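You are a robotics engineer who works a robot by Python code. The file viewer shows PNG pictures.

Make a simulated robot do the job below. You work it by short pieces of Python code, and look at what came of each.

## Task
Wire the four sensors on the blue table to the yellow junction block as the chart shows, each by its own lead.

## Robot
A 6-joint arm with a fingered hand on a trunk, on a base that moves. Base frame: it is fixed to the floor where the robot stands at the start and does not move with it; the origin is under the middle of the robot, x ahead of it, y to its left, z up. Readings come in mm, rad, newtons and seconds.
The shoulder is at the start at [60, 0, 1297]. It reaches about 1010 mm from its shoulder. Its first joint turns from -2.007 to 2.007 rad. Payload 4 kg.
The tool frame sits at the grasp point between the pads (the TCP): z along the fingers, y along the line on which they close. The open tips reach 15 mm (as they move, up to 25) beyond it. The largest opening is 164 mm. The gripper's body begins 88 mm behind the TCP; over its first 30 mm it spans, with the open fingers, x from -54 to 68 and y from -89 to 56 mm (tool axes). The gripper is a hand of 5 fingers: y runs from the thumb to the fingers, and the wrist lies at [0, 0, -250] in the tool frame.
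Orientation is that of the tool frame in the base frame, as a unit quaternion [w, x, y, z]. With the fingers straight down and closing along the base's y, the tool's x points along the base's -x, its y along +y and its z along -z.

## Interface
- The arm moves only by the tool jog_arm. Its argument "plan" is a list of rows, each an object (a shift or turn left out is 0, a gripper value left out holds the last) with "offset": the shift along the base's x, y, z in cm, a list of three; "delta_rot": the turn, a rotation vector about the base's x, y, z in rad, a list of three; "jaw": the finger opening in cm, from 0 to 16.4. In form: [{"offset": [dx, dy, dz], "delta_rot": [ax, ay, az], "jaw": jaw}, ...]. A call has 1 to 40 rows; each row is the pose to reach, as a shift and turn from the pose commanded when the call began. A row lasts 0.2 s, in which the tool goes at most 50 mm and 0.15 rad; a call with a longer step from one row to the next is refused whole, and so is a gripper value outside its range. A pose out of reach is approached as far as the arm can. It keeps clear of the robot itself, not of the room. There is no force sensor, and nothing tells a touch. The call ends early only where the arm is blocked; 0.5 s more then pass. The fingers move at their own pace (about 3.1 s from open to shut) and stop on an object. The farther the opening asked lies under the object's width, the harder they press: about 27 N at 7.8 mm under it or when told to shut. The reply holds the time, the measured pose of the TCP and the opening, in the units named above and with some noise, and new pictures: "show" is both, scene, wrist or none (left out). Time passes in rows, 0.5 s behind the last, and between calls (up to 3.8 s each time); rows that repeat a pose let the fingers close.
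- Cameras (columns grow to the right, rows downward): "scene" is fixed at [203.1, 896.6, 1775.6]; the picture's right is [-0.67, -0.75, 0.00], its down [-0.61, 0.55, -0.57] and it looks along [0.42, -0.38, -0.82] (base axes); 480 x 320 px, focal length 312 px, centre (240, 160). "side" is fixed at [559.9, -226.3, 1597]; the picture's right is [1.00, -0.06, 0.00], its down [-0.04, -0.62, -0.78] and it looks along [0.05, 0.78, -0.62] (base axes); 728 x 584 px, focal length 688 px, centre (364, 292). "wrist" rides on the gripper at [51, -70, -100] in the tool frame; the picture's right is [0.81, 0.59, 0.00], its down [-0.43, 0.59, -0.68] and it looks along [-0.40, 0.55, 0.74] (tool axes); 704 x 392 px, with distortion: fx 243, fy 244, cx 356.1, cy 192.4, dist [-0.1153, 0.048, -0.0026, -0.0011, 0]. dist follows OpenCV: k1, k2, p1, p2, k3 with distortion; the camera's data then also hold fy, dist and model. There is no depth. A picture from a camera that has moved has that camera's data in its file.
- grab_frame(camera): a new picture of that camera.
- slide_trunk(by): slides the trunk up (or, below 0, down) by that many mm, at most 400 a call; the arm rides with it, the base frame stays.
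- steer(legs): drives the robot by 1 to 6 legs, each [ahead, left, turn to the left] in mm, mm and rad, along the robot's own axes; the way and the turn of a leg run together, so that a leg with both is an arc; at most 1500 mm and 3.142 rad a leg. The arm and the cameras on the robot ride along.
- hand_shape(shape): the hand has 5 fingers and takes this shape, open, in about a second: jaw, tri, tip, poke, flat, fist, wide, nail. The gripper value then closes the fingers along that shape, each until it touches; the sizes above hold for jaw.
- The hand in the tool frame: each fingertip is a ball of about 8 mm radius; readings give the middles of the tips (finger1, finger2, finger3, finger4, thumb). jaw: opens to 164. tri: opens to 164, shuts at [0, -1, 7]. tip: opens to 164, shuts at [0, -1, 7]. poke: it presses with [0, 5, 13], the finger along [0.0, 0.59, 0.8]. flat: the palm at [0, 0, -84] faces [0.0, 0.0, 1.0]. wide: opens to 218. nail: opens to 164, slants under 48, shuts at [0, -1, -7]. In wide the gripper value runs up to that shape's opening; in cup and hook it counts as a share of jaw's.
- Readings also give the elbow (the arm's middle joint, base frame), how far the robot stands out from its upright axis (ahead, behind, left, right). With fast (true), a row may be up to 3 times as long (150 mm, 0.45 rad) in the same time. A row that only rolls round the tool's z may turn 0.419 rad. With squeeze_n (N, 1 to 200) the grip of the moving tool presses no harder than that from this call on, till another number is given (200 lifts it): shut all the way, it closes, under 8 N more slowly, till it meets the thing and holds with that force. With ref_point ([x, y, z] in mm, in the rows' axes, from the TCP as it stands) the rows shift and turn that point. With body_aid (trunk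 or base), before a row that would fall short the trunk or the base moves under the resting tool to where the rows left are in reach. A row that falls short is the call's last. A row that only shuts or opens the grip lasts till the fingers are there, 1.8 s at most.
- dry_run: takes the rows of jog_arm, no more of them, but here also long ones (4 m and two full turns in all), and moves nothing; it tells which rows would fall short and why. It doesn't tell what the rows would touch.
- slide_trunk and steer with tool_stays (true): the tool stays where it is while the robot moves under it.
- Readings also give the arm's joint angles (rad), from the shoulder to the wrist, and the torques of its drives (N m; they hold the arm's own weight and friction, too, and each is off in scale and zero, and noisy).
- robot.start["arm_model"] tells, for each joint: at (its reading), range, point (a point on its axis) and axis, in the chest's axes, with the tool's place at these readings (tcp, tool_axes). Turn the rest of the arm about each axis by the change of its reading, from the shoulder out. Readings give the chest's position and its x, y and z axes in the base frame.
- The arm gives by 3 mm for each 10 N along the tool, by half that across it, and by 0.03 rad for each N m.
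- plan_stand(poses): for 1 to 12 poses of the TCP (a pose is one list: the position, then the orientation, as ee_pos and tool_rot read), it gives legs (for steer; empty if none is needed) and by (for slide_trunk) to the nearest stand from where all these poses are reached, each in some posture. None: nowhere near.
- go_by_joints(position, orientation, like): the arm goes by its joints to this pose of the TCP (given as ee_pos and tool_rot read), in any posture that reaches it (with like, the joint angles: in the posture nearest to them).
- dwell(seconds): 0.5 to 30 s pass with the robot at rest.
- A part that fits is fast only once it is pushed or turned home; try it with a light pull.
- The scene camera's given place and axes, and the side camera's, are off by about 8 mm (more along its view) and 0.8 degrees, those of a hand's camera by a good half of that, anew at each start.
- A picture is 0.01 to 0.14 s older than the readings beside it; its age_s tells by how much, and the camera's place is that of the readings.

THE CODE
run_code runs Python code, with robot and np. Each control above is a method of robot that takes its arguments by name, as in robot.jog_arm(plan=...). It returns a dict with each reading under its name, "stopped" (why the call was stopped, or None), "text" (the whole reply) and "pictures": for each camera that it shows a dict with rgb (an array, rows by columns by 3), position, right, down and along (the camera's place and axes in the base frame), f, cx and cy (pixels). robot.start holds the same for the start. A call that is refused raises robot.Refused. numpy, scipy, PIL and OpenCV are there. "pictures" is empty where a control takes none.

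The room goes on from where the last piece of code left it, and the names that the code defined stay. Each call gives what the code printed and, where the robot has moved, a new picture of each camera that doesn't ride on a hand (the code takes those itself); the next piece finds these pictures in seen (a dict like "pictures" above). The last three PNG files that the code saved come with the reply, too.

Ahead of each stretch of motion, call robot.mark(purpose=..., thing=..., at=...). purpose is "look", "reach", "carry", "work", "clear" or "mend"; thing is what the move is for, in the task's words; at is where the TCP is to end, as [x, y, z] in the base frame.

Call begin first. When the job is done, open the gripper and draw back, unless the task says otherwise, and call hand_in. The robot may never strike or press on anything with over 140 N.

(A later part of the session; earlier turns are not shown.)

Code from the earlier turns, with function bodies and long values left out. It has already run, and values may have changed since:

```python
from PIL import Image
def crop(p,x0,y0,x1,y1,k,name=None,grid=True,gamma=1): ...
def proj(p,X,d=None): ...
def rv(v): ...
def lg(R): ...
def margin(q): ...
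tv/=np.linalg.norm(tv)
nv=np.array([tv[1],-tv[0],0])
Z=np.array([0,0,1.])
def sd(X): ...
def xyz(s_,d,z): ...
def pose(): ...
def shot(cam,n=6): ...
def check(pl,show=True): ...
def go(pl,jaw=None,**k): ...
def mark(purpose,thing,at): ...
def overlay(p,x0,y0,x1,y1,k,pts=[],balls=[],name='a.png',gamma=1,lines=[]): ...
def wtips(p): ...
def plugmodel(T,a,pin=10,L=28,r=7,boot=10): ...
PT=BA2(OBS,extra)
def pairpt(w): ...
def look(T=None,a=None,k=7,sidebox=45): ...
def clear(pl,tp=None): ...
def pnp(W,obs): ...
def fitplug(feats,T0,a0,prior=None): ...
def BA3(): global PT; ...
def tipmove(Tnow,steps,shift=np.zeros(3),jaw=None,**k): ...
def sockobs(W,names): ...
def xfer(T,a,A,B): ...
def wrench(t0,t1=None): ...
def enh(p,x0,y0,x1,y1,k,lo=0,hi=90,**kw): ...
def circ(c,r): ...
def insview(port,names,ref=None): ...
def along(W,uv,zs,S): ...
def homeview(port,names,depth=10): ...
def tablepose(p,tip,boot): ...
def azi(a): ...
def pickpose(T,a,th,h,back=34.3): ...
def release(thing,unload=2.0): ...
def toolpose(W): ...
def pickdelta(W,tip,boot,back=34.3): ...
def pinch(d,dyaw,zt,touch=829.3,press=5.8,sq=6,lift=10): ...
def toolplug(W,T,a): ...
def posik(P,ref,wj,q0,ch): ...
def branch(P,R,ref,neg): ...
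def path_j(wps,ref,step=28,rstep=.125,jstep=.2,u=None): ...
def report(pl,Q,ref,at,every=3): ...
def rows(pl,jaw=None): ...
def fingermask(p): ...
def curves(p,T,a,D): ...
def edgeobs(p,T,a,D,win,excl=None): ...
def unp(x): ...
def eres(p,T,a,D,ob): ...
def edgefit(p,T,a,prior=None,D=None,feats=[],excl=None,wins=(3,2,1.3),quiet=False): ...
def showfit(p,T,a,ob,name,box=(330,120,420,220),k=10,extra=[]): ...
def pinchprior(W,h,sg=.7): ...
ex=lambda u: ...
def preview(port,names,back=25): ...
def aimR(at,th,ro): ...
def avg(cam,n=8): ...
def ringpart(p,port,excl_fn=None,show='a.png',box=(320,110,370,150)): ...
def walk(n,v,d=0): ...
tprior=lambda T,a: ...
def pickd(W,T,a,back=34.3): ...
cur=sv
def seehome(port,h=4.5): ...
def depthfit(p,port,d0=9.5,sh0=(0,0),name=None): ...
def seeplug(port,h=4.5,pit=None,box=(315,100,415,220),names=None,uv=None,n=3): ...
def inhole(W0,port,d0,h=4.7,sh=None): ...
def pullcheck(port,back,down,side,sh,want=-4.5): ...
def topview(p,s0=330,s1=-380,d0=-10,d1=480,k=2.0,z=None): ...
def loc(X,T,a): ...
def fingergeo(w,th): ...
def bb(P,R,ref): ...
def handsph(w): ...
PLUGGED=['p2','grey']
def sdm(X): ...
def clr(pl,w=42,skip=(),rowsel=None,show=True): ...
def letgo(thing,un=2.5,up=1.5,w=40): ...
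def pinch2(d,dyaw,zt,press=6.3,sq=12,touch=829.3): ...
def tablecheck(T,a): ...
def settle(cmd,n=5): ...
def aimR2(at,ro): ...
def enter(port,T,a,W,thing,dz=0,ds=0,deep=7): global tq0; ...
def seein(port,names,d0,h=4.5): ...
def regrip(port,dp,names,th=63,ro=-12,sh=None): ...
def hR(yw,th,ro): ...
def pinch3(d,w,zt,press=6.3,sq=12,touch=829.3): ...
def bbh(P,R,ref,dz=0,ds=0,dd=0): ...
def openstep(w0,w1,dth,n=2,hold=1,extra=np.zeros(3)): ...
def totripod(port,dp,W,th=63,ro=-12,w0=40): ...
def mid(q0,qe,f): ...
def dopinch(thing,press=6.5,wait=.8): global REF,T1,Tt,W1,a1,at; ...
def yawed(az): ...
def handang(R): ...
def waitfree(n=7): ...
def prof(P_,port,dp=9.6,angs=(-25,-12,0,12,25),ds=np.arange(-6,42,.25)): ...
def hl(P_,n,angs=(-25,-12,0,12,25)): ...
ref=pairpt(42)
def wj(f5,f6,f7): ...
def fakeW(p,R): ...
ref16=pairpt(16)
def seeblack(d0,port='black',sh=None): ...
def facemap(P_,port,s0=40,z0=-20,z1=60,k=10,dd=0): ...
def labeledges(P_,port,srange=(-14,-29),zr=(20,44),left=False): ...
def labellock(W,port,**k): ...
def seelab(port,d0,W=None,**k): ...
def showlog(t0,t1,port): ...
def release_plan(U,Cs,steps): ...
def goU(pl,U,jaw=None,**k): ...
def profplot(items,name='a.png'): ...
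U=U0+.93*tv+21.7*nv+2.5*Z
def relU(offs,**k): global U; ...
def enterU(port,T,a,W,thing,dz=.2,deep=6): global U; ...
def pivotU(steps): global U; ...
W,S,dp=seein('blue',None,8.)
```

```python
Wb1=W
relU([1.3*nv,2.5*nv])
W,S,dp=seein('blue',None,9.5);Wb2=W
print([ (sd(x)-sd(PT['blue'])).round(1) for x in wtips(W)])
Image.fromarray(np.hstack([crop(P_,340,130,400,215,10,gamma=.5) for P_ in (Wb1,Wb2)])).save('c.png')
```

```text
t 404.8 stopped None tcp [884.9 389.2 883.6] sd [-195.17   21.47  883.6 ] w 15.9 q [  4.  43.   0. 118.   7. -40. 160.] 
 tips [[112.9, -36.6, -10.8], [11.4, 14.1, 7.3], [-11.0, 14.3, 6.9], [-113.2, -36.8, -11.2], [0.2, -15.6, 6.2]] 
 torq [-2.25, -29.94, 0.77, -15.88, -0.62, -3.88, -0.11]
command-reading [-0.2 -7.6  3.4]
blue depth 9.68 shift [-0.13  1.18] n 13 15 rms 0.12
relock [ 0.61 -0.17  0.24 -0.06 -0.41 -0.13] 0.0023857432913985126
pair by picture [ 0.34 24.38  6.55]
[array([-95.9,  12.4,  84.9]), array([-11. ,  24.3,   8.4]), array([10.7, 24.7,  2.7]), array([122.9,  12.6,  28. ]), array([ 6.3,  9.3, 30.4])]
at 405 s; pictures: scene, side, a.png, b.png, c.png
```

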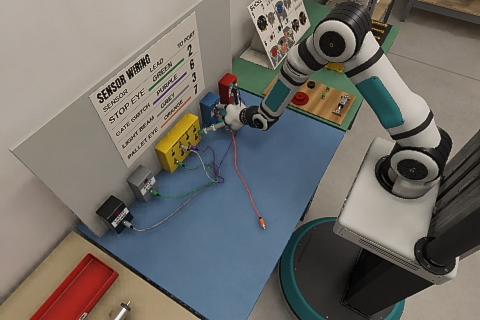

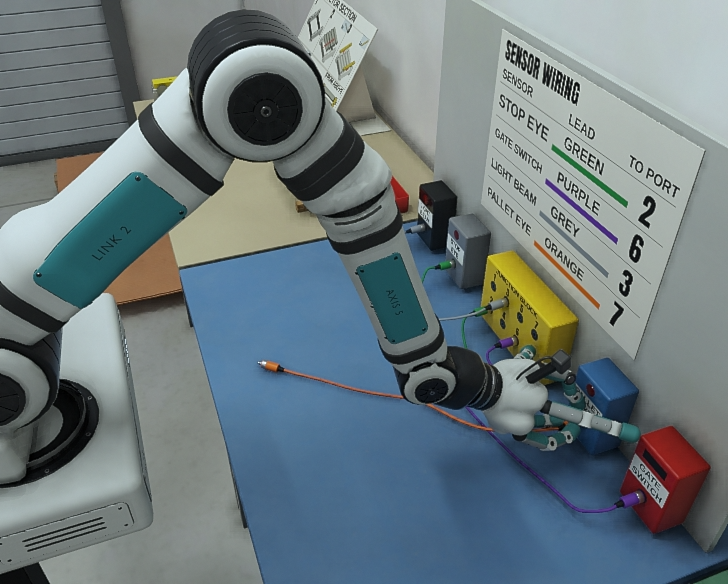

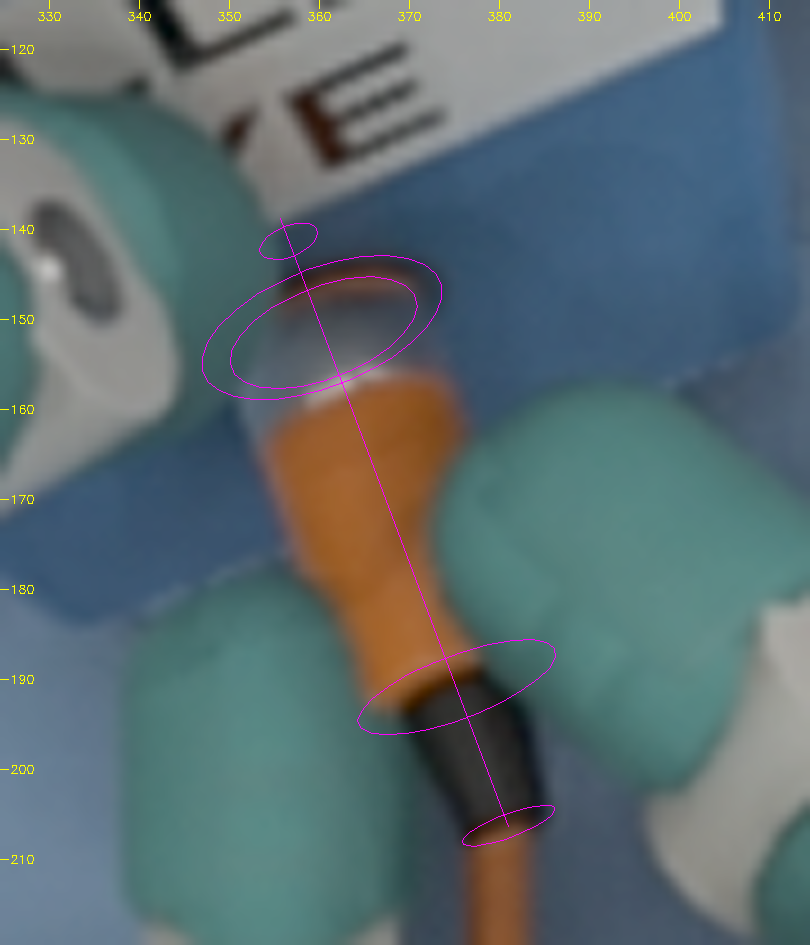

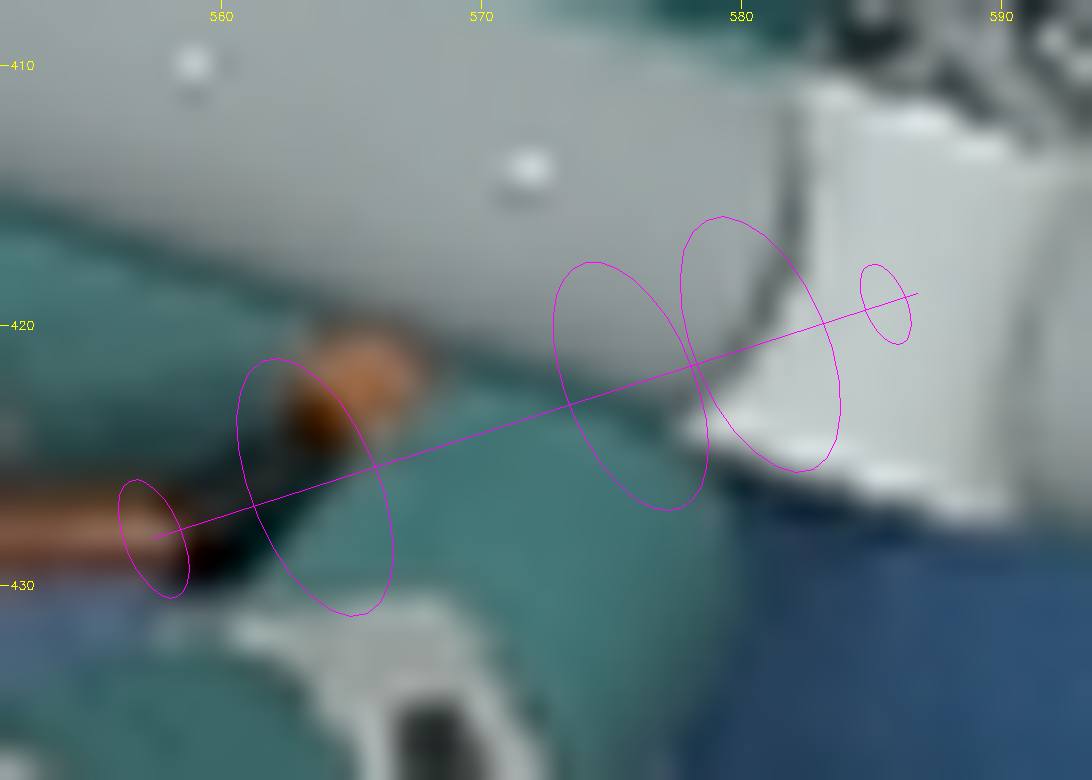

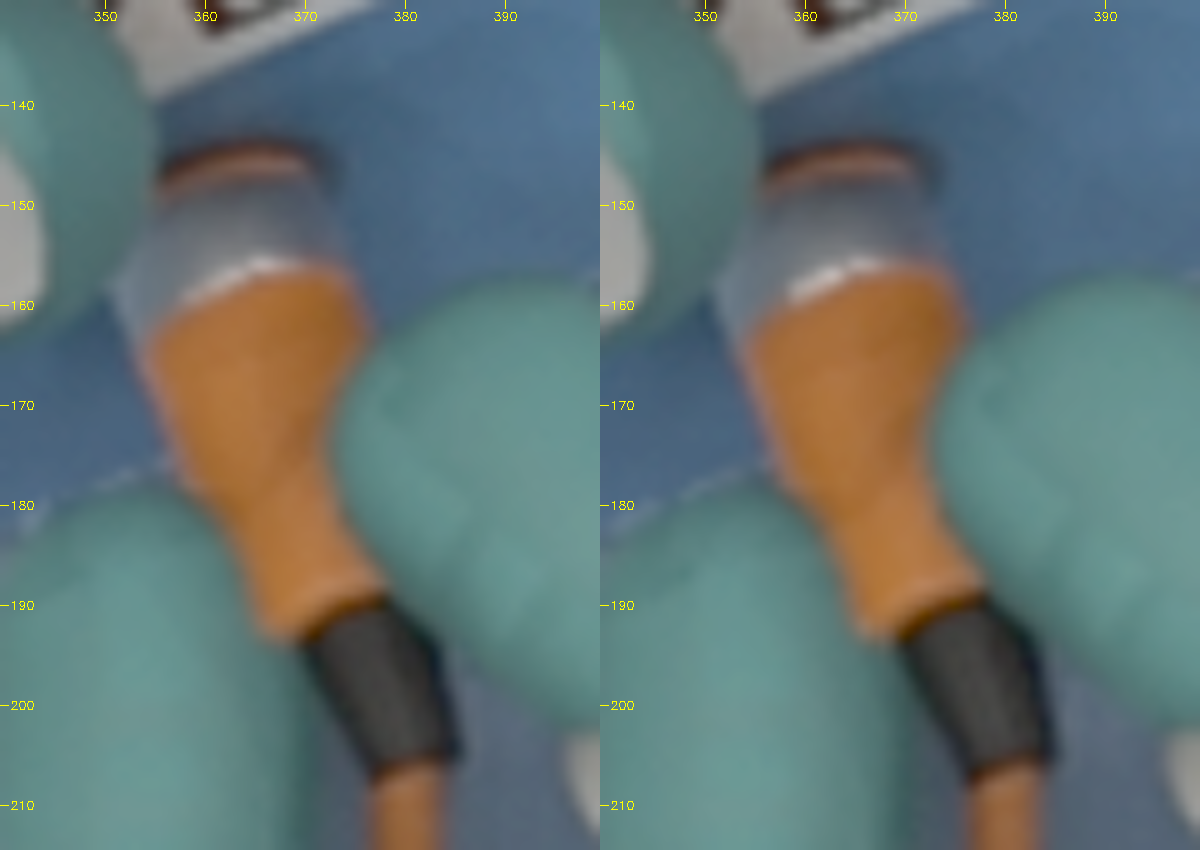

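```python
relU([-3.5*nv-1.3*Z,-7.6*nv-3.2*Z,-10.6*nv-4.2*Z])
W,S,dp=seein('blue',None,9.5);Wb3=W
print([ (sd(x)-sd(PT['blue'])).round(1) for x in wtips(W)])
print(sd(U+pose()[1]@pairpt(16))-sd(PT['blue']))
Image.fromarray(np.hstack([crop(P_,340,130,400,215,10,gamma=.5) for P_ in (Wb2,Wb3)])).save('c.png')
```

```text
t 405.9 stopped None tcp [883.9 388.5 881.6] sd [-195.55   22.63  881.6 ] w 15.4 q [  4.  44.   0. 118.   6. -42. 161.] 
 tips [[112.9, -36.6, -10.8], [11.2, 11.3, 7.2], [-11.0, 11.2, 6.8], [-113.2, -36.8, -11.2], [0.3, -16.2, 6.6]] 
 torq [-1.81, -26.86, 1.0, -8.24, -0.51, -2.47, -0.05]
command-reading [0.2 1.9 1.2]
blue depth 9.47 shift [-1.35 -1.47] n 14 15 rms 0.11
relock [-0.77 -0.62 -0.55 -0.43  0.57 -0.05] 0.002898202498755609
pair by picture [ 0.55 24.34  5.72]
[array([-96.1,  14.2,  83.2]), array([-10.6,  23.9,   8.7]), array([11. , 24.1,  3.3]), array([122.6,  14. ,  25.9]), array([ 6. ,  9.9, 28.8])]
[ 0.19 27.21  6.08]
at 406 s; pictures: scene, side, a.png, b.png, c.png
```

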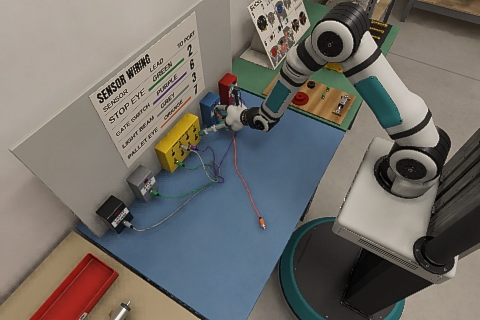

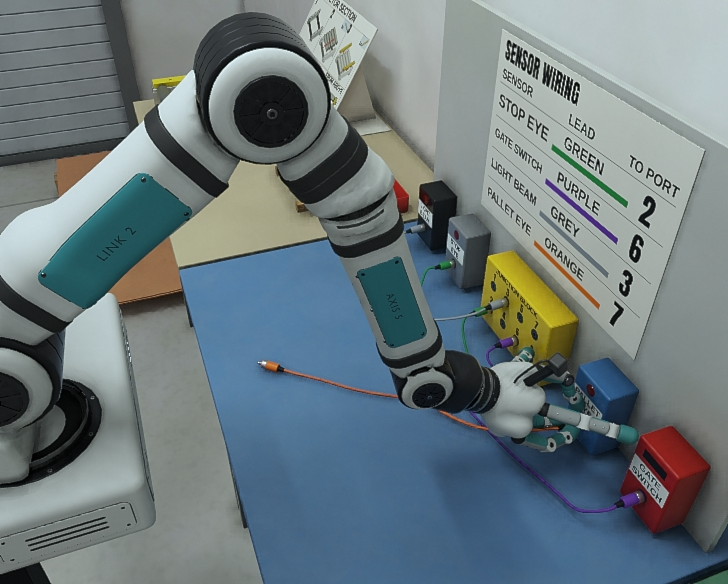

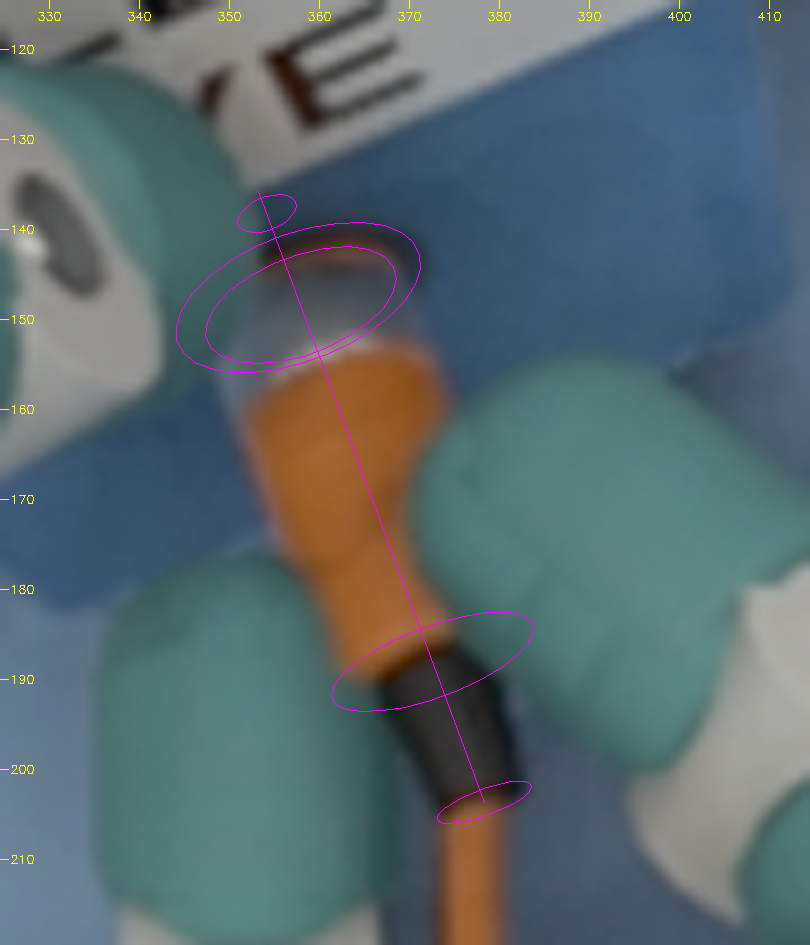

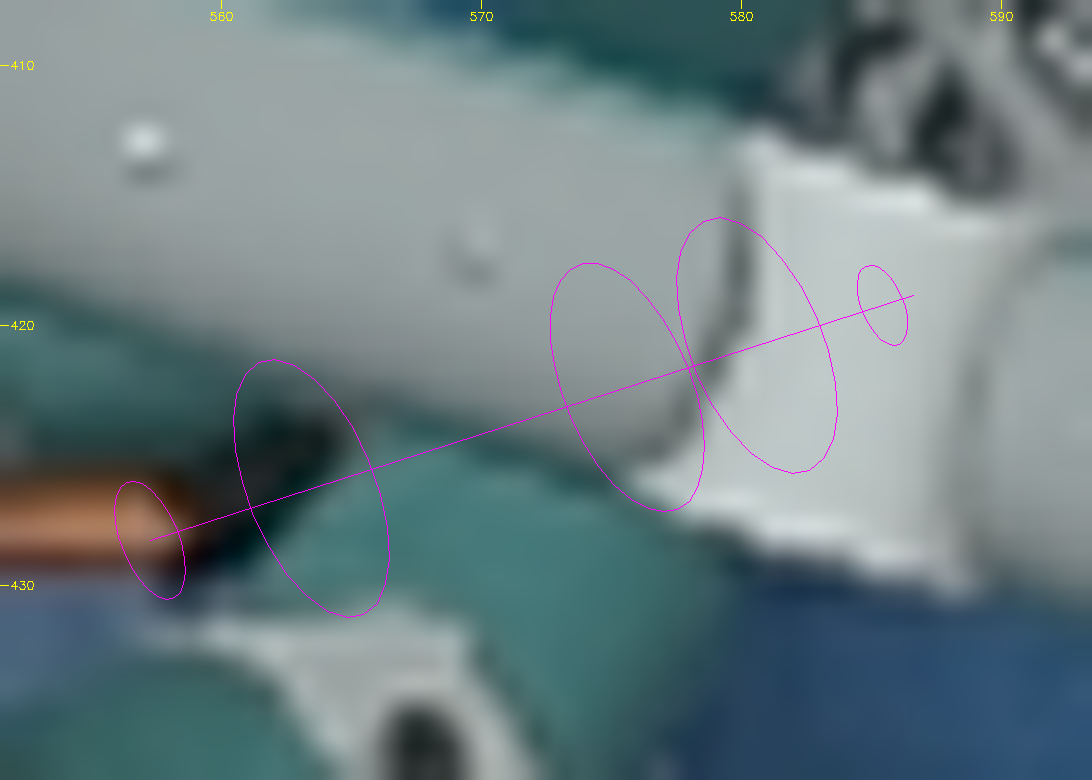

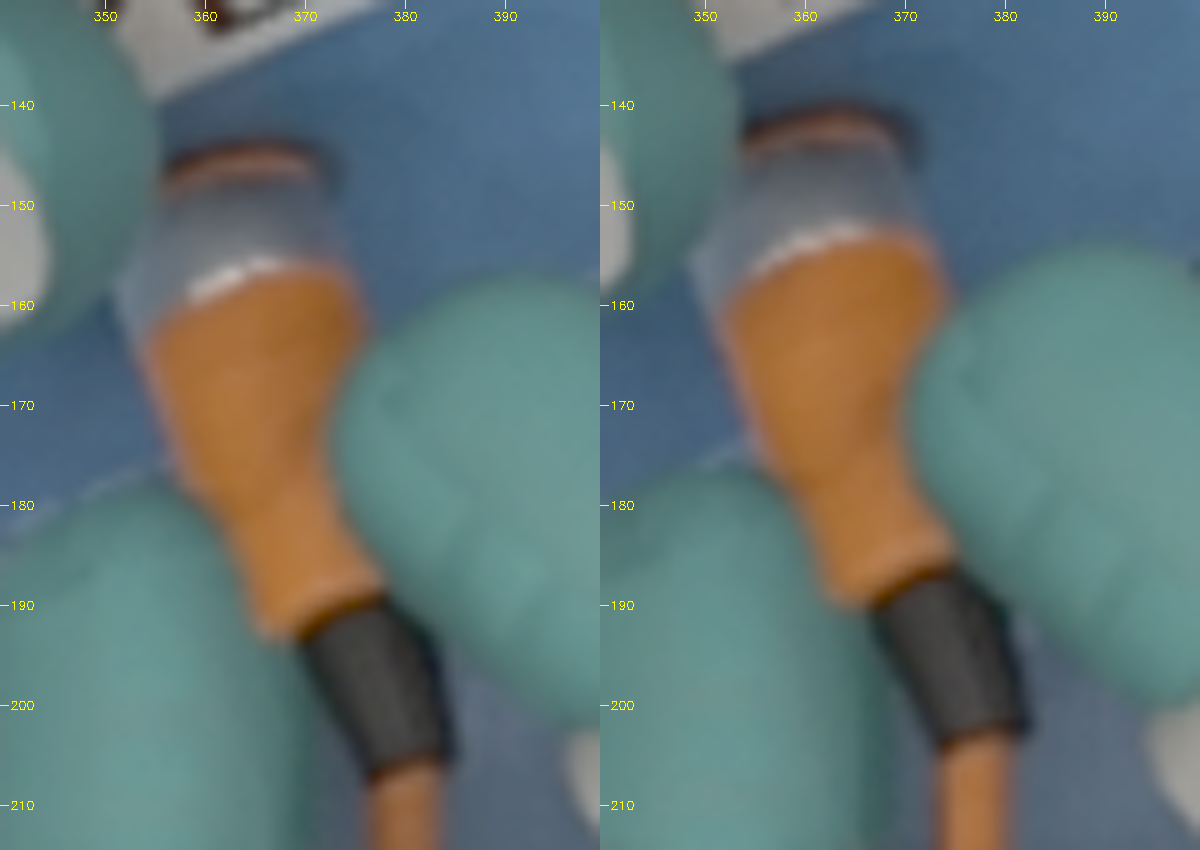

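```python
Cs=PT['blue']+.2*tv-24.4*nv+3.0*Z
steps=[(4,20,.6),(9,27,1),(13.5,34,1),(16.5,41,1),(16.5,41,1)]
pl,jw=release_plan(U,Cs,steps);check(pl);clr(pl,jw)
mark('clear','orange lead plug in PALLET EYE',pl[-1][0])
goU(pl,U,jw,squeeze_n=1)
ok=waitfree()
W,S,dp=seein('blue',None,9.5)
print([ (sd(x)-sd(PT['blue'])).round(1) for x in wtips(W)]);Wb4=W
S=shot('side',10)
TO1,aO1=tablepose(S,(258,363),(282,369));TO1,aO1,ob=edgefit(S,TO1,aO1,prior=tprior,wins=(4,3,2,1.3))
overlay(S,248,350,298,385,20,lines=plugmodel(TO1,aO1),name='c.png',gamma=.7)
```

```text
rows 5 margin deg 7.0 err 0.0 max dq 0.13 min|j6| 47.0 end q [  6.  51.   0. 119.  -2. -65. 165.] wrist min d,z 244.0 952.0
clear: {'table': (15.5, 3, 'f3'), 'block': (8.4, 0, 'f4'), 'blue': (1.3, 1, 'th'), 'red': (10.1, 0, 'f1')}
t 407.4 stopped None tcp [884.  390.4 889.8] sd [-193.76   21.98  889.8 ] w 93.0 q [  7.  51.   0. 119.  -3. -66. 165.] 
 tips [[112.9, -36.6, -10.8], [5.0, 16.6, 0.7], [-11.9, 23.0, 4.5], [-113.2, -36.8, -11.2], [-0.1, -28.6, 6.9]] 
 torq [-0.56, -21.97, 0.72, -5.2, -0.06, -1.08, -0.1]
 miss [-0.45 -0.82  2.07] [ 0.24 -0.54  0.28]
407.4 8.4 [ 5.  16.6  0.7] [-11.9  23.    4.5] [ -0.1 -28.6   6.9] 93.0
408.1 16.5 [16.9 23.3  6.9] [-16.2  22.2   7. ] [  0.2 -28.1   6.8] 40.9
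blue depth 7.24 shift [ 0.45 -3.31] n 21 15 rms 0.16
relock [-1.62  0.44 -1.07  0.02  1.24  0.48] 0.007316023120381487
pair by picture [ 0.25 23.4   3.83]
[array([-93.3,  24.2,  92.3]), array([-16.4,  22.4,   7.4]), array([15.9, 22.1, -0. ]), array([125.4,  25.1,  34.9]), array([12.5,  9.6, 51.3])]
tip [111.54 389.49 827.8 ] len 42.0 az rel 140.4
fit: tip [116.83 386.48 827.6 ] yaw 128.4 pitch 0.0 n 55 rms 0.27 sig [0.49 0.55 0.1 ] [1.37 0.17]
at 408 s; pictures: scene, side, a.png, b.png, c.png
```

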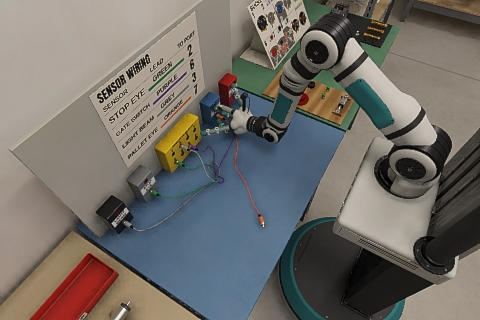

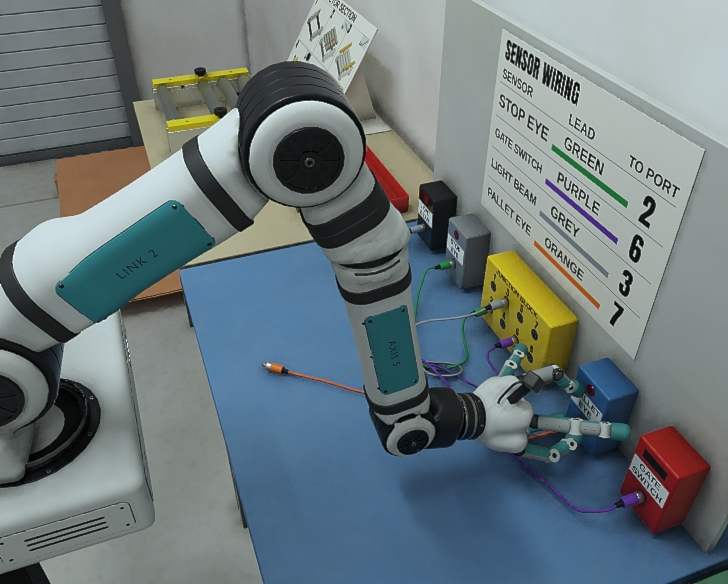

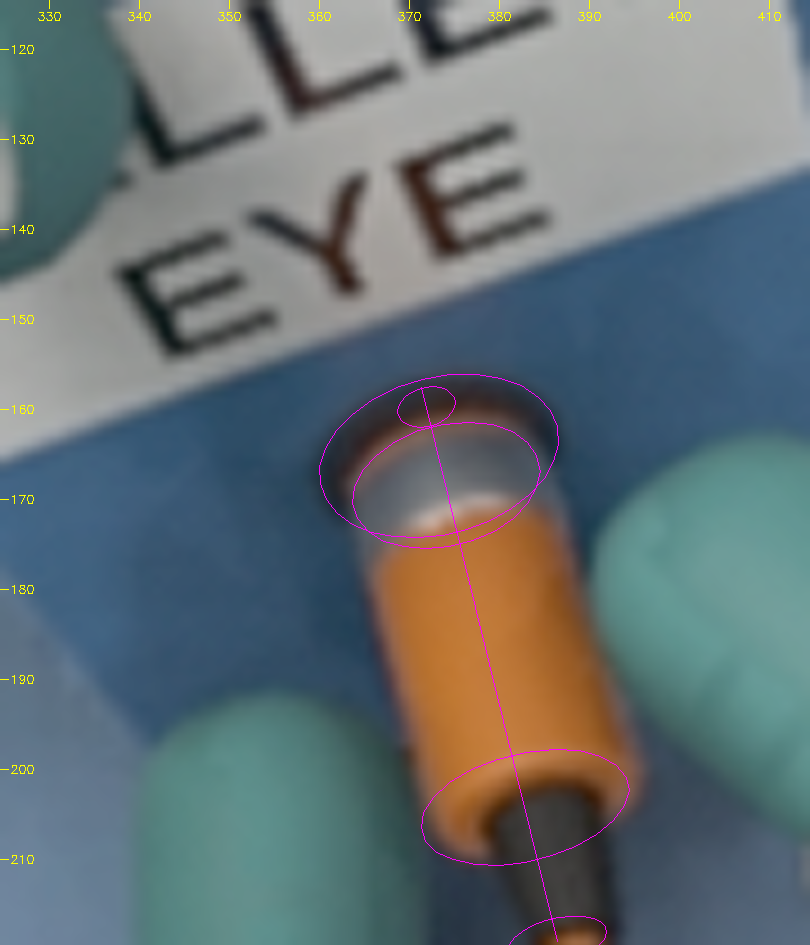

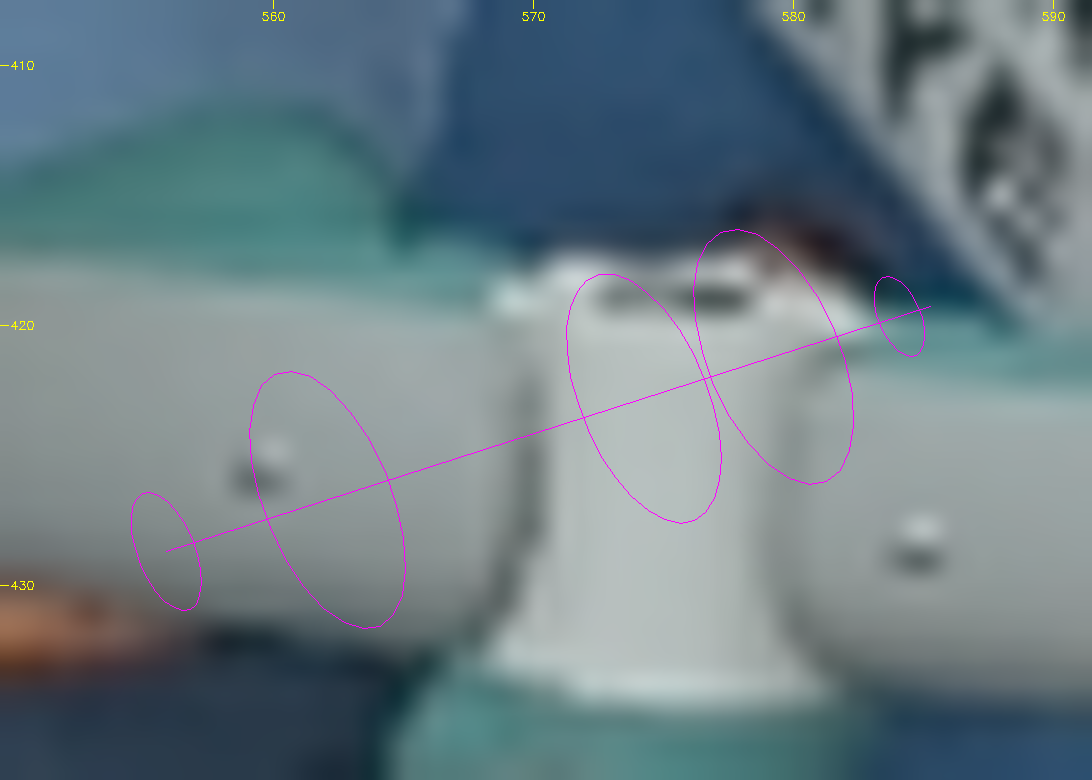

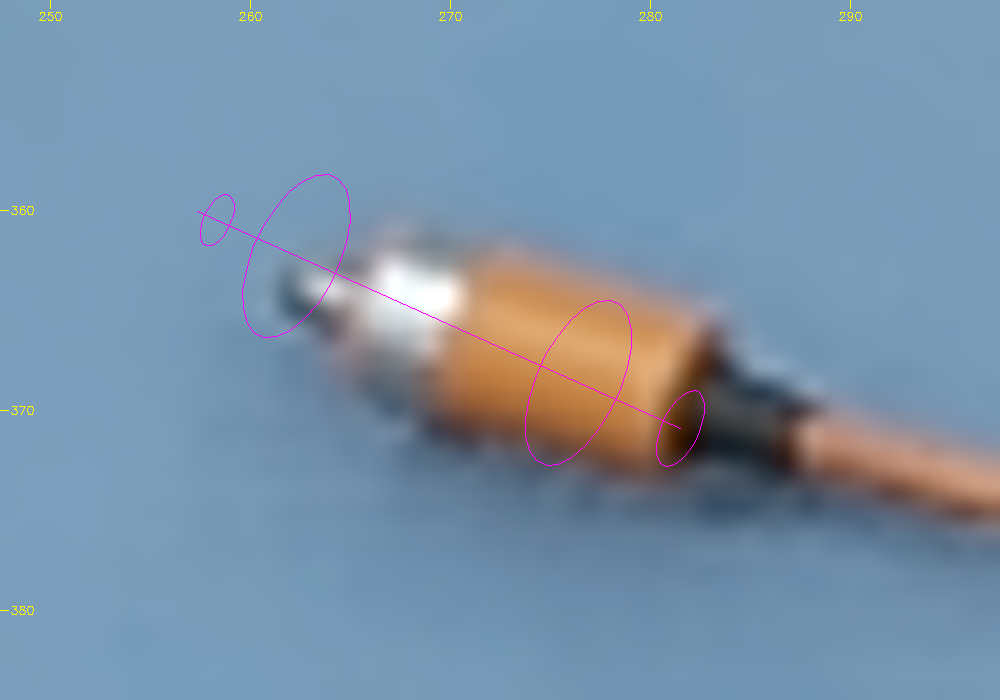

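```python
PLUGGED.append('blue')
TO1,aO1=tablepose(S,(261.6,363.6),(287.5,371.6));TO1,aO1,ob=edgefit(S,TO1,aO1,prior=tprior,wins=(3,2,1.3))
overlay(S,252,352,298,382,20,lines=plugmodel(TO1,aO1),name='c.png',gamma=.7)
T,a=TO1,aO1;back=34.8
P,R1=pickpose(T,a,49.5,13,back);qe=branch(P,R1,ref,False);q0=np.array(cur['joint angles']);print(np.degrees(qe).round())
e,R0=pose();C0=e+R0@ref
wps=[(C0-7*nv+11*Z+2.5*tv,q0[4:]),(C0-24*nv+34*Z+5*tv,wj(.02,.03,.02)),(xyz(-140,150,945),wj(.25,.28,.25)),(xyz(-40,265,950),wj(.62,.62,.62)),(xyz(60,345,895),wj(.95,.95,.95)),(P+17*Z-3*a,wj(1,1,1)),(P,qe[4:])]
pl,Q=path_j(wps,ref,step=30,rstep=.13)
report(pl,Q,ref,np.array([0,-np.cos(.864),np.sin(.864)]),3);clr(pl,42)
print(robot.dry_run(plan=rows(pl,42))['text'][:300])
for ro in(-10,-15): print(bb(PT['p7']-24*nv,hR(0,49.5,ro),ref16),bb(PT['p7']-24*nv,hR(0,75,ro),pairpt(41)))
```

```text
tip [106.71 382.6  827.8 ] len 46.6 az rel 136.5
fit: tip [107.39 381.96 827.6 ] yaw 136.0 pitch -0.0 n 60 rms 0.09 sig [0.29 0.44 0.1 ] [0.86 0.17]
[-11.  42.   0. 116.  44.  64.  20.]
0 [-198.   24.  870.] az 7.0 pitch 25.0 wrist [-177.  267.  955.] q [  7.  51. 119.  -3. -66. 165.]
3 [-183.   74.  919.] az 12.0 pitch 15.0 wrist [-157.  302. 1036.] q [  4.  35. 131.   0. -54. 155.]
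6 [-150.  134.  943.] az 23.0 pitch -2.0 wrist [-123.  333. 1103.] q [ -1.  21. 139.   7. -35. 135.]
9 [-115.  186.  947.] az 36.0 pitch -19.0 wrist [ -97.  351. 1145.] q [ -6.  12. 142.  14. -17. 114.]
12 [-74. 231. 949.] az 54.0 pitch -31.0 wrist [ -76.  357. 1174.] q [-10.   6. 143.  21.  -0.  93.]
15 [-34. 271. 950.] az 80.0 pitch -37.0 wrist [ -63.  349. 1193.] q [-12.   4. 141.  27.  17.  72.]
18 [  4. 306. 938.] az 105.0 pitch -32.0 wrist [ -58.  320. 1187.] q [-12.   9. 136.  34.  34.  53.]
21 [ 41. 334. 911.] az 124.0 pitch -18.0 wrist [ -55.  276. 1143.] q [-11.  21. 129.  39.  50.  35.]
24 [ 78. 352. 864.] az 135.0 pitch -1.0 wrist [ -49.  230. 1052.] q [-11.  38. 118.  44.  63.  20.]
26 [ 81. 355. 842.] az 136.0 pitch -0.0 wrist [ -43.  226. 1027.] q [-11.  42. 116.  44.  64.  20.]
rows 27 margin 3.9
tips min d [25. 24. 24. 27. 11.] min z [899. 842. 843. 900. 881.]
clear: {'table': (12.5, 26, 'f3'), 'block': (19.4, 0, 'f4'), 'blue': (4.4, 0, 'th'), 'red': (24.4, 0, 'f1'), 'plug_blue': (1.8, 0, 'f3')}
every row is in reach
fingertips at the last pose, as now bent (base frame): [[513.0, 669.0, 900.0], [492.0, 573.0, 842.0], [476.0, 542.0, 842.0], [410.0, 468.0, 899.0], [454.0, 573.0, 881.0]]
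[[-12, 36, 115, -139, 24, -38], [-12, 36, 115, 41, -24, 142]] [[-12, 44, 121, -164, 61, -15], [-12, 44, 121, 16, -61, 165]]
[[-14, 37, 114, -131, 27, -48], [-14, 37, 114, 49, -27, 132]] [[-13, 45, 121, -161, 62, -20], [-13, 45, 121, 19, -62, 160]]
at 408 s; pictures: scene, side, c.png
```

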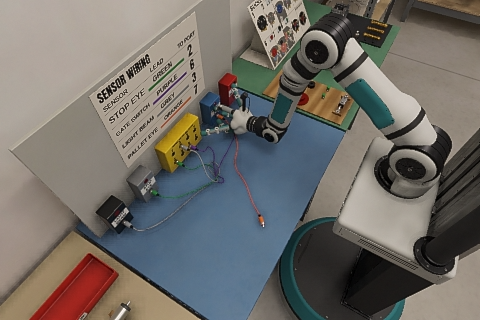

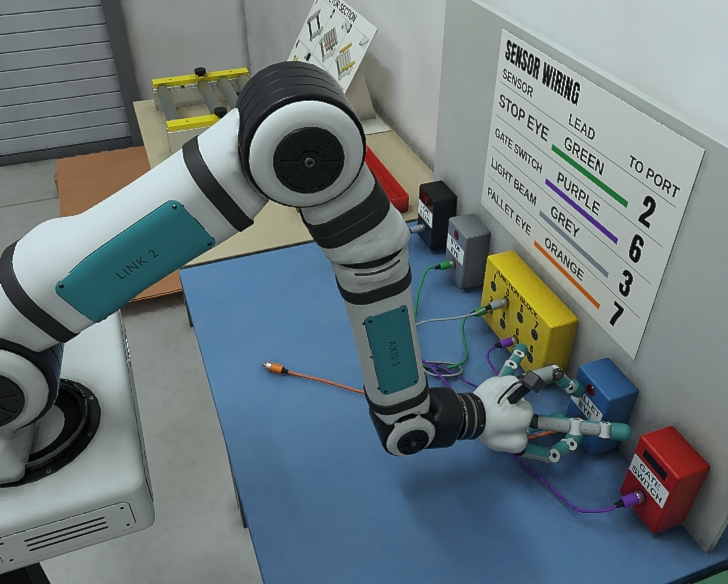

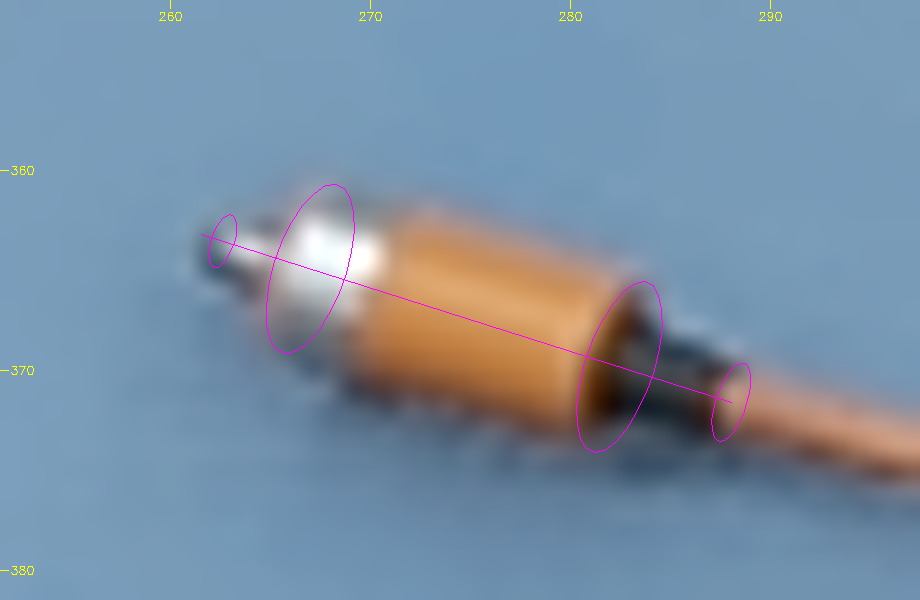

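```python
wps=[(C0-7*nv+11*Z+2.5*tv,q0[4:]),(C0-24*nv+34*Z+5*tv,wj(.02,.03,.02)),(xyz(-135,135,925),wj(.25,.28,.25)),(xyz(-25,245,922),wj(.62,.62,.62)),(xyz(62,342,885),wj(.95,.95,.95)),(P+17*Z-3*a,wj(1,1,1)),(P,qe[4:])]
pl,Q=path_j(wps,ref,step=30,rstep=.13)
print(len(pl),np.degrees(min(margin(q) for q in Q)).round(1));clear(pl);clr(pl,42)
mark('reach','orange lead plug for port 7',pl[-1][0])
go(pl,42,squeeze_n=12)
W,S=look(T,a);T0,a0=T,a
T,a,ob=edgefit(W,T0,a0,prior=tprior,wins=(6,3,2,1.3));showfit(W,T,a,ob,'a.png',box=(340,130,420,220),k=11)
d,dyaw,zt=pickd(W,T,a,back)
S=shot('side',12);ims=[]
for n in ['p3','p6','blue','red']:
    H=PT[n]+9.6*nv;u,v=proj(S,H-20*nv).astype(int)
    ims.append(np.vstack([overlay(S,u-17,v-10,u+17,v+12,12,lines=plugmodel(H,nv)+[circ(H-18.2*nv,6.8),circ(PT[n],9)],name=None,gamma=.6),crop(S,u-17,v-10,u+17,v+12,12,gamma=.6)]))
Image.fromarray(np.hstack(ims)).save('b.png');print([(n,hl(S,n)) for n in('p6','red')])
```

```text
27 6.7
tips min d [25. 24. 24. 27. 11.] min z [899. 842. 843. 896. 881.]
clear: {'table': (12.5, 26, 'f3'), 'block': (19.4, 0, 'f4'), 'blue': (4.4, 0, 'th'), 'red': (24.4, 0, 'f1'), 'plug_blue': (1.8, 0, 'f3')}
t 411.4 stopped None tcp [658.2 483.5 932.9] sd [-38.87 210.83 932.9 ] w 40.9 q [-11.  13.   0. 138.  11.  -1. 103.] 
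 tips [[112.9, -36.6, -10.8], [16.5, 23.2, 6.5], [-16.2, 22.2, 7.0], [-113.2, -36.8, -11.2], [0.0, -28.5, 7.3]] 
 torq [-1.48, -14.51, 0.99, -7.7, -0.01, -0.63, -0.02]
 miss [182.2  -77.7   68.54] [-17.97 -43.94 -66.18]
fit: tip [107.83 382.4  827.63] yaw 137.0 pitch 0.1 n 59 rms 0.21 sig [0.17 0.19 0.11] [0.39 0.2 ]
shift along 203.4 left -6.6 yaw 78.1 pair z 923.5 924.3
[('p6', (np.float64(9.0), np.float64(0.0), np.float64(9.0))), ('red', (np.float64(10.0), np.float64(0.25), np.float64(9.75)))]
at 411 s; pictures: scene, side, a.png, b.png
```

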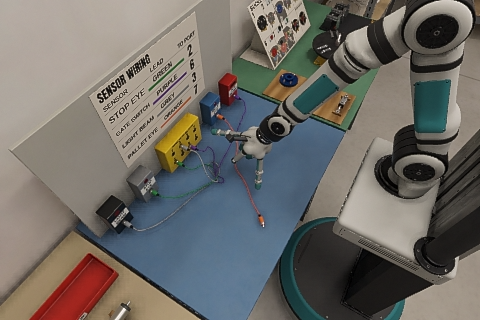

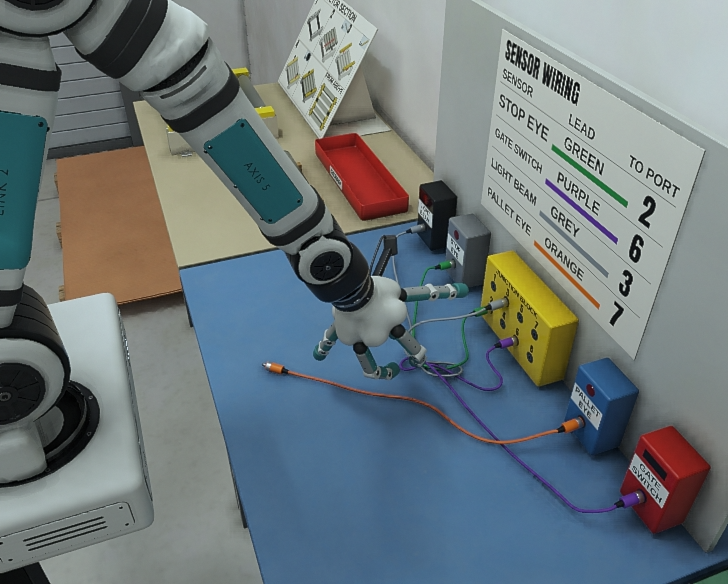

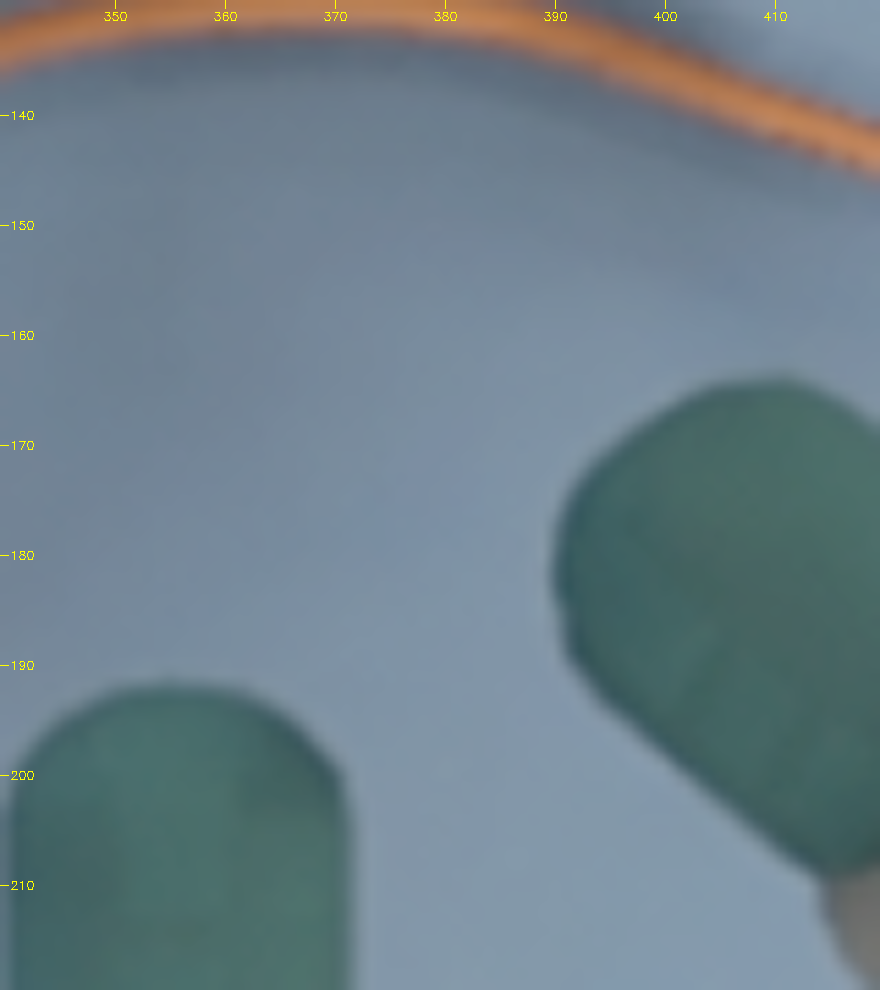

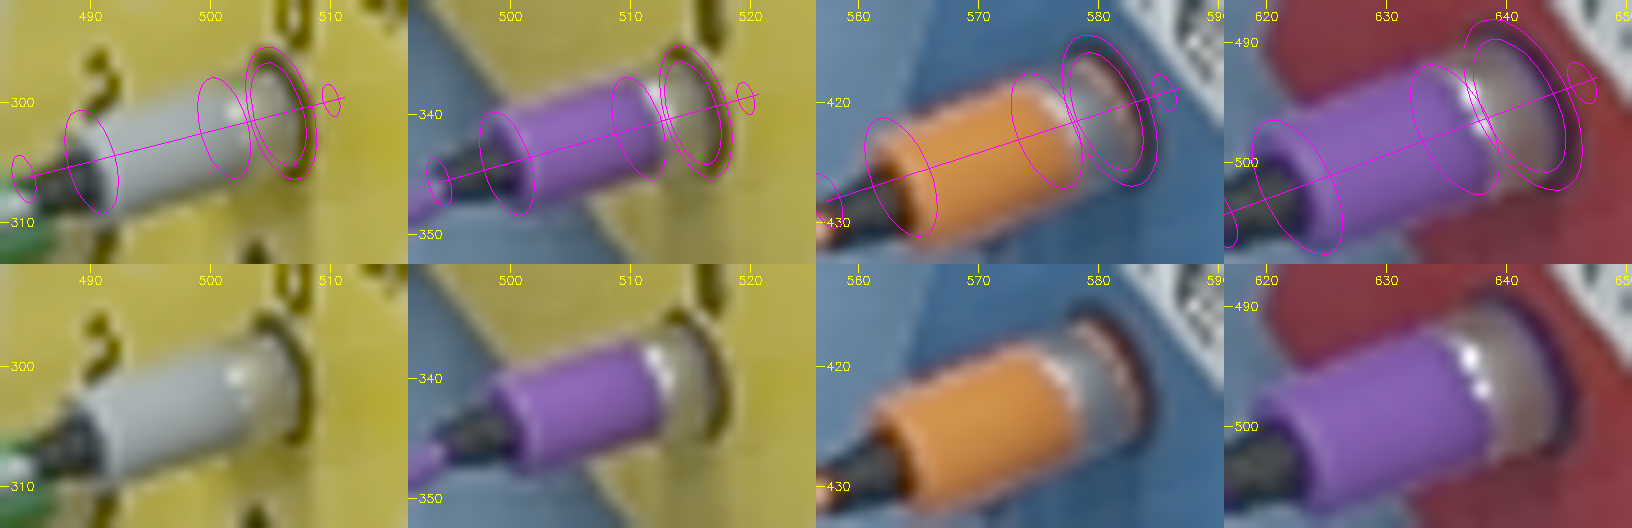

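```python
print(cur['text'][:900])
p_,R_=pose()
print([ (i,np.linalg.norm(p-p_).round(1),np.degrees(np.linalg.norm(lg(R@R_.T))).round(1),np.degrees(Q[i][4:]).round().tolist()) for i,(p,R) in enumerate(pl) if 9<i<16])
```

```text
time_s: 411.4
ee_pos: [658.2, 483.5, 932.9]
tool_rot: [-0.108, 0.967, 0.043, 0.228]
width: 40.9
shape: tri
fingertips: [[112.9, -36.6, -10.8], [16.5, 23.2, 6.5], [-16.2, 22.2, 7.0], [-113.2, -36.8, -11.2], [0.0, -28.5, 7.3]]
joint angles: [-0.194, 0.232, 0.0, 2.412, 0.187, -0.014, 1.789]
joint torques: [-1.48, -14.51, 0.99, -7.7, -0.01, -0.63, -0.02]
elbow: [351.0, 320.3, 1490.5]
out of reach, approached as far as the arm can: row 14 (row 14: the arm can't take that pose from this posture; short by 15.0 mm and 0.087 rad)
joints allow a turn about the tool's z of: [2.443, -6.283]
trunk travel left (down, up): [-685.0, 305.0]
robot x, y, heading: [186.5, 244.5, 0.298]
stands out: [630.0, 341.0, 315.0, 308.0]
chest position: [187.5, 245.3, 1154.2]
chest axes: [[0.9556, 0.2947, -0.001], [-0.2947, 0.9556, -0.0011], [0.0006, 0.0014, 1.0]]
[(10, np.float64(50.1), np.float64(16.4), [15.0, -13.0, 109.0]), (11, np.float64(28.5), np.float64(9.2), [18.0, -7.0, 102.0]), (12, np.float64(7.2), np.float64(2.0), [20.0, -2.0, 95.0]), (13, np.float64(14.1), np.float64(5.3), [22.0, 4.0, 88.0]), (14, np.float64(34.7), np.float64(12.6), [24.0, 9.0, 81.0]), (15, np.float64(54.8), np.float64(19.8), [27.0, 15.0, 74.0])]
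at 411 s; pictures: none, as the robot has not moved
```

```python
T,a=TO1,aO1
P,R1=pickpose(T,a,49.5,13,back);qe=branch(P,R1,ref,False);q0=np.array(cur['joint angles'])
e,R0=pose();C0=e+R0@ref
wps=[(xyz(-15,252,918),wj(.12,.3,.2)),(xyz(62,342,882),wj(.85,.9,.9)),(P+17*Z-3*a,wj(1,1,1)),(P,qe[4:])]
pl,Q=path_j(wps,ref,step=30,rstep=.13)
report(pl,Q,ref,np.array([0,-np.cos(.864),np.sin(.864)]),2);clr(pl,42)
print(robot.dry_run(plan=rows(pl,42))['text'][:400])
print((pl[-1][0]+np.array(cur['fingertips'])@pl[-1][1].T).round())
```

```text
0 [-56. 216. 922.] az 59.0 pitch -34.0 wrist [ -60.  329. 1154.] q [-12.  13. 138.  21.   1.  91.]
2 [-29. 239. 920.] az 74.0 pitch -39.0 wrist [ -41.  319. 1165.] q [-14.  13. 135.  16.  13.  89.]
4 [ -3. 265. 916.] az 93.0 pitch -42.0 wrist [ -20.  304. 1170.] q [-17.  15. 132.  15.  24.  82.]
6 [ 17. 290. 910.] az 111.0 pitch -39.0 wrist [ -10.  288. 1166.] q [-17.  18. 128.  20.  35.  69.]
8 [ 34. 312. 902.] az 124.0 pitch -30.0 wrist [ -17.  271. 1151.] q [-16.  21. 126.  27.  44.  52.]
10 [ 51. 332. 890.] az 131.0 pitch -18.0 wrist [ -32.  254. 1121.] q [-13.  27. 123.  35.  52.  36.]
12 [ 72. 348. 873.] az 135.0 pitch -5.0 wrist [ -47.  235. 1072.] q [-11.  35. 119.  42.  61.  23.]
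14 [ 81. 355. 842.] az 136.0 pitch -0.0 wrist [ -43.  226. 1027.] q [-11.  43. 115.  44.  64.  20.]
14 [ 81. 355. 842.] az 136.0 pitch -0.0 wrist [ -43.  226. 1027.] q [-11.  43. 115.  44.  64.  20.]
rows 15 margin 9.4
tips min d [116. 201. 230. 316. 209.] min z [899. 842. 843. 900. 881.]
clear: {'table': (12.5, 14, 'f3')}
every row is in reach
fingertips at the last pose, as now bent (base frame): [[514.0, 670.0, 899.0], [493.0, 572.0, 841.0], [477.0, 542.0, 842.0], [411.0, 469.0, 900.0], [455.0, 573.0, 882.0]]
[[513. 669. 899.]
 [493. 571. 842.]
 [477. 543. 843.]
 [411. 467. 900.]
 [455. 572. 881.]]
at 411 s; pictures: scene, side
```

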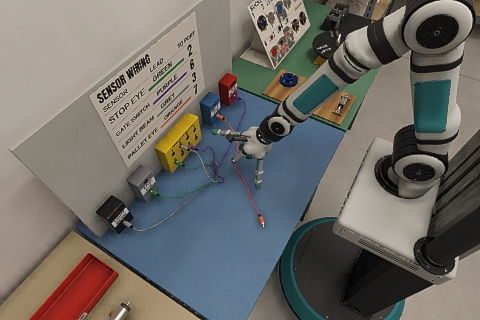

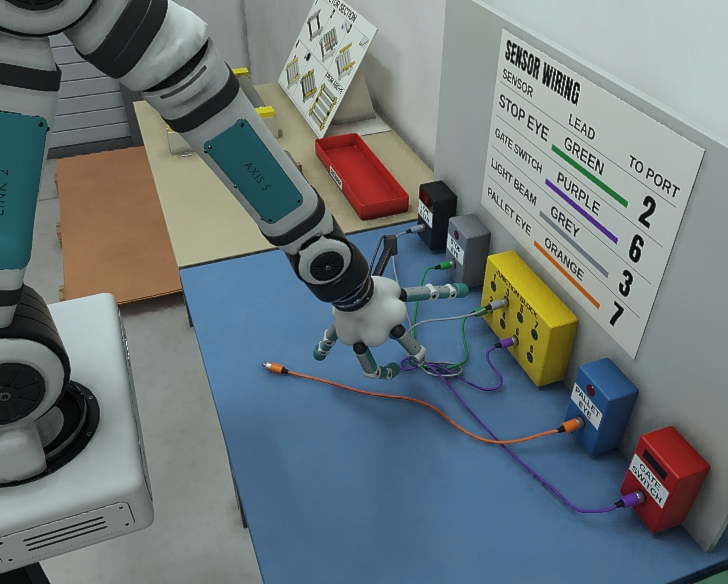

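```python
go(pl,42,squeeze_n=12)
W,S=look(T,a);T0,a0=T,a
T,a,ob=edgefit(W,T0,a0,prior=tprior,wins=(6,3,2,1.3));showfit(W,T,a,ob,'a.png',box=(340,130,420,220),k=11)
d,dyaw,zt=pickd(W,T,a,back)
```

```text
t 414.8 stopped None tcp [476.5 561.6 865.6] sd [ 88.8  361.87 865.6 ] w 40.9 q [-11.  42.   0. 116.  44.  64.  20.] 
 tips [[112.9, -36.6, -10.8], [16.5, 23.2, 6.5], [-16.2, 22.2, 7.0], [-113.2, -36.8, -11.2], [0.0, -28.5, 7.3]] 
 torq [-0.96, -20.68, 0.81, -5.05, 0.21, 0.92, -0.05]
 miss [0.5  0.4  1.24] [-0.05  0.04 -0.03]
fit: tip [107.69 381.88 827.63] yaw 136.9 pitch -0.0 n 51 rms 0.1 sig [0.11 0.18 0.1 ] [0.33 0.17]
shift along 0.4 left 0.1 yaw 1.0 pair z 843.5 843.5
at 415 s; pictures: scene, side, b.png, a.png
```

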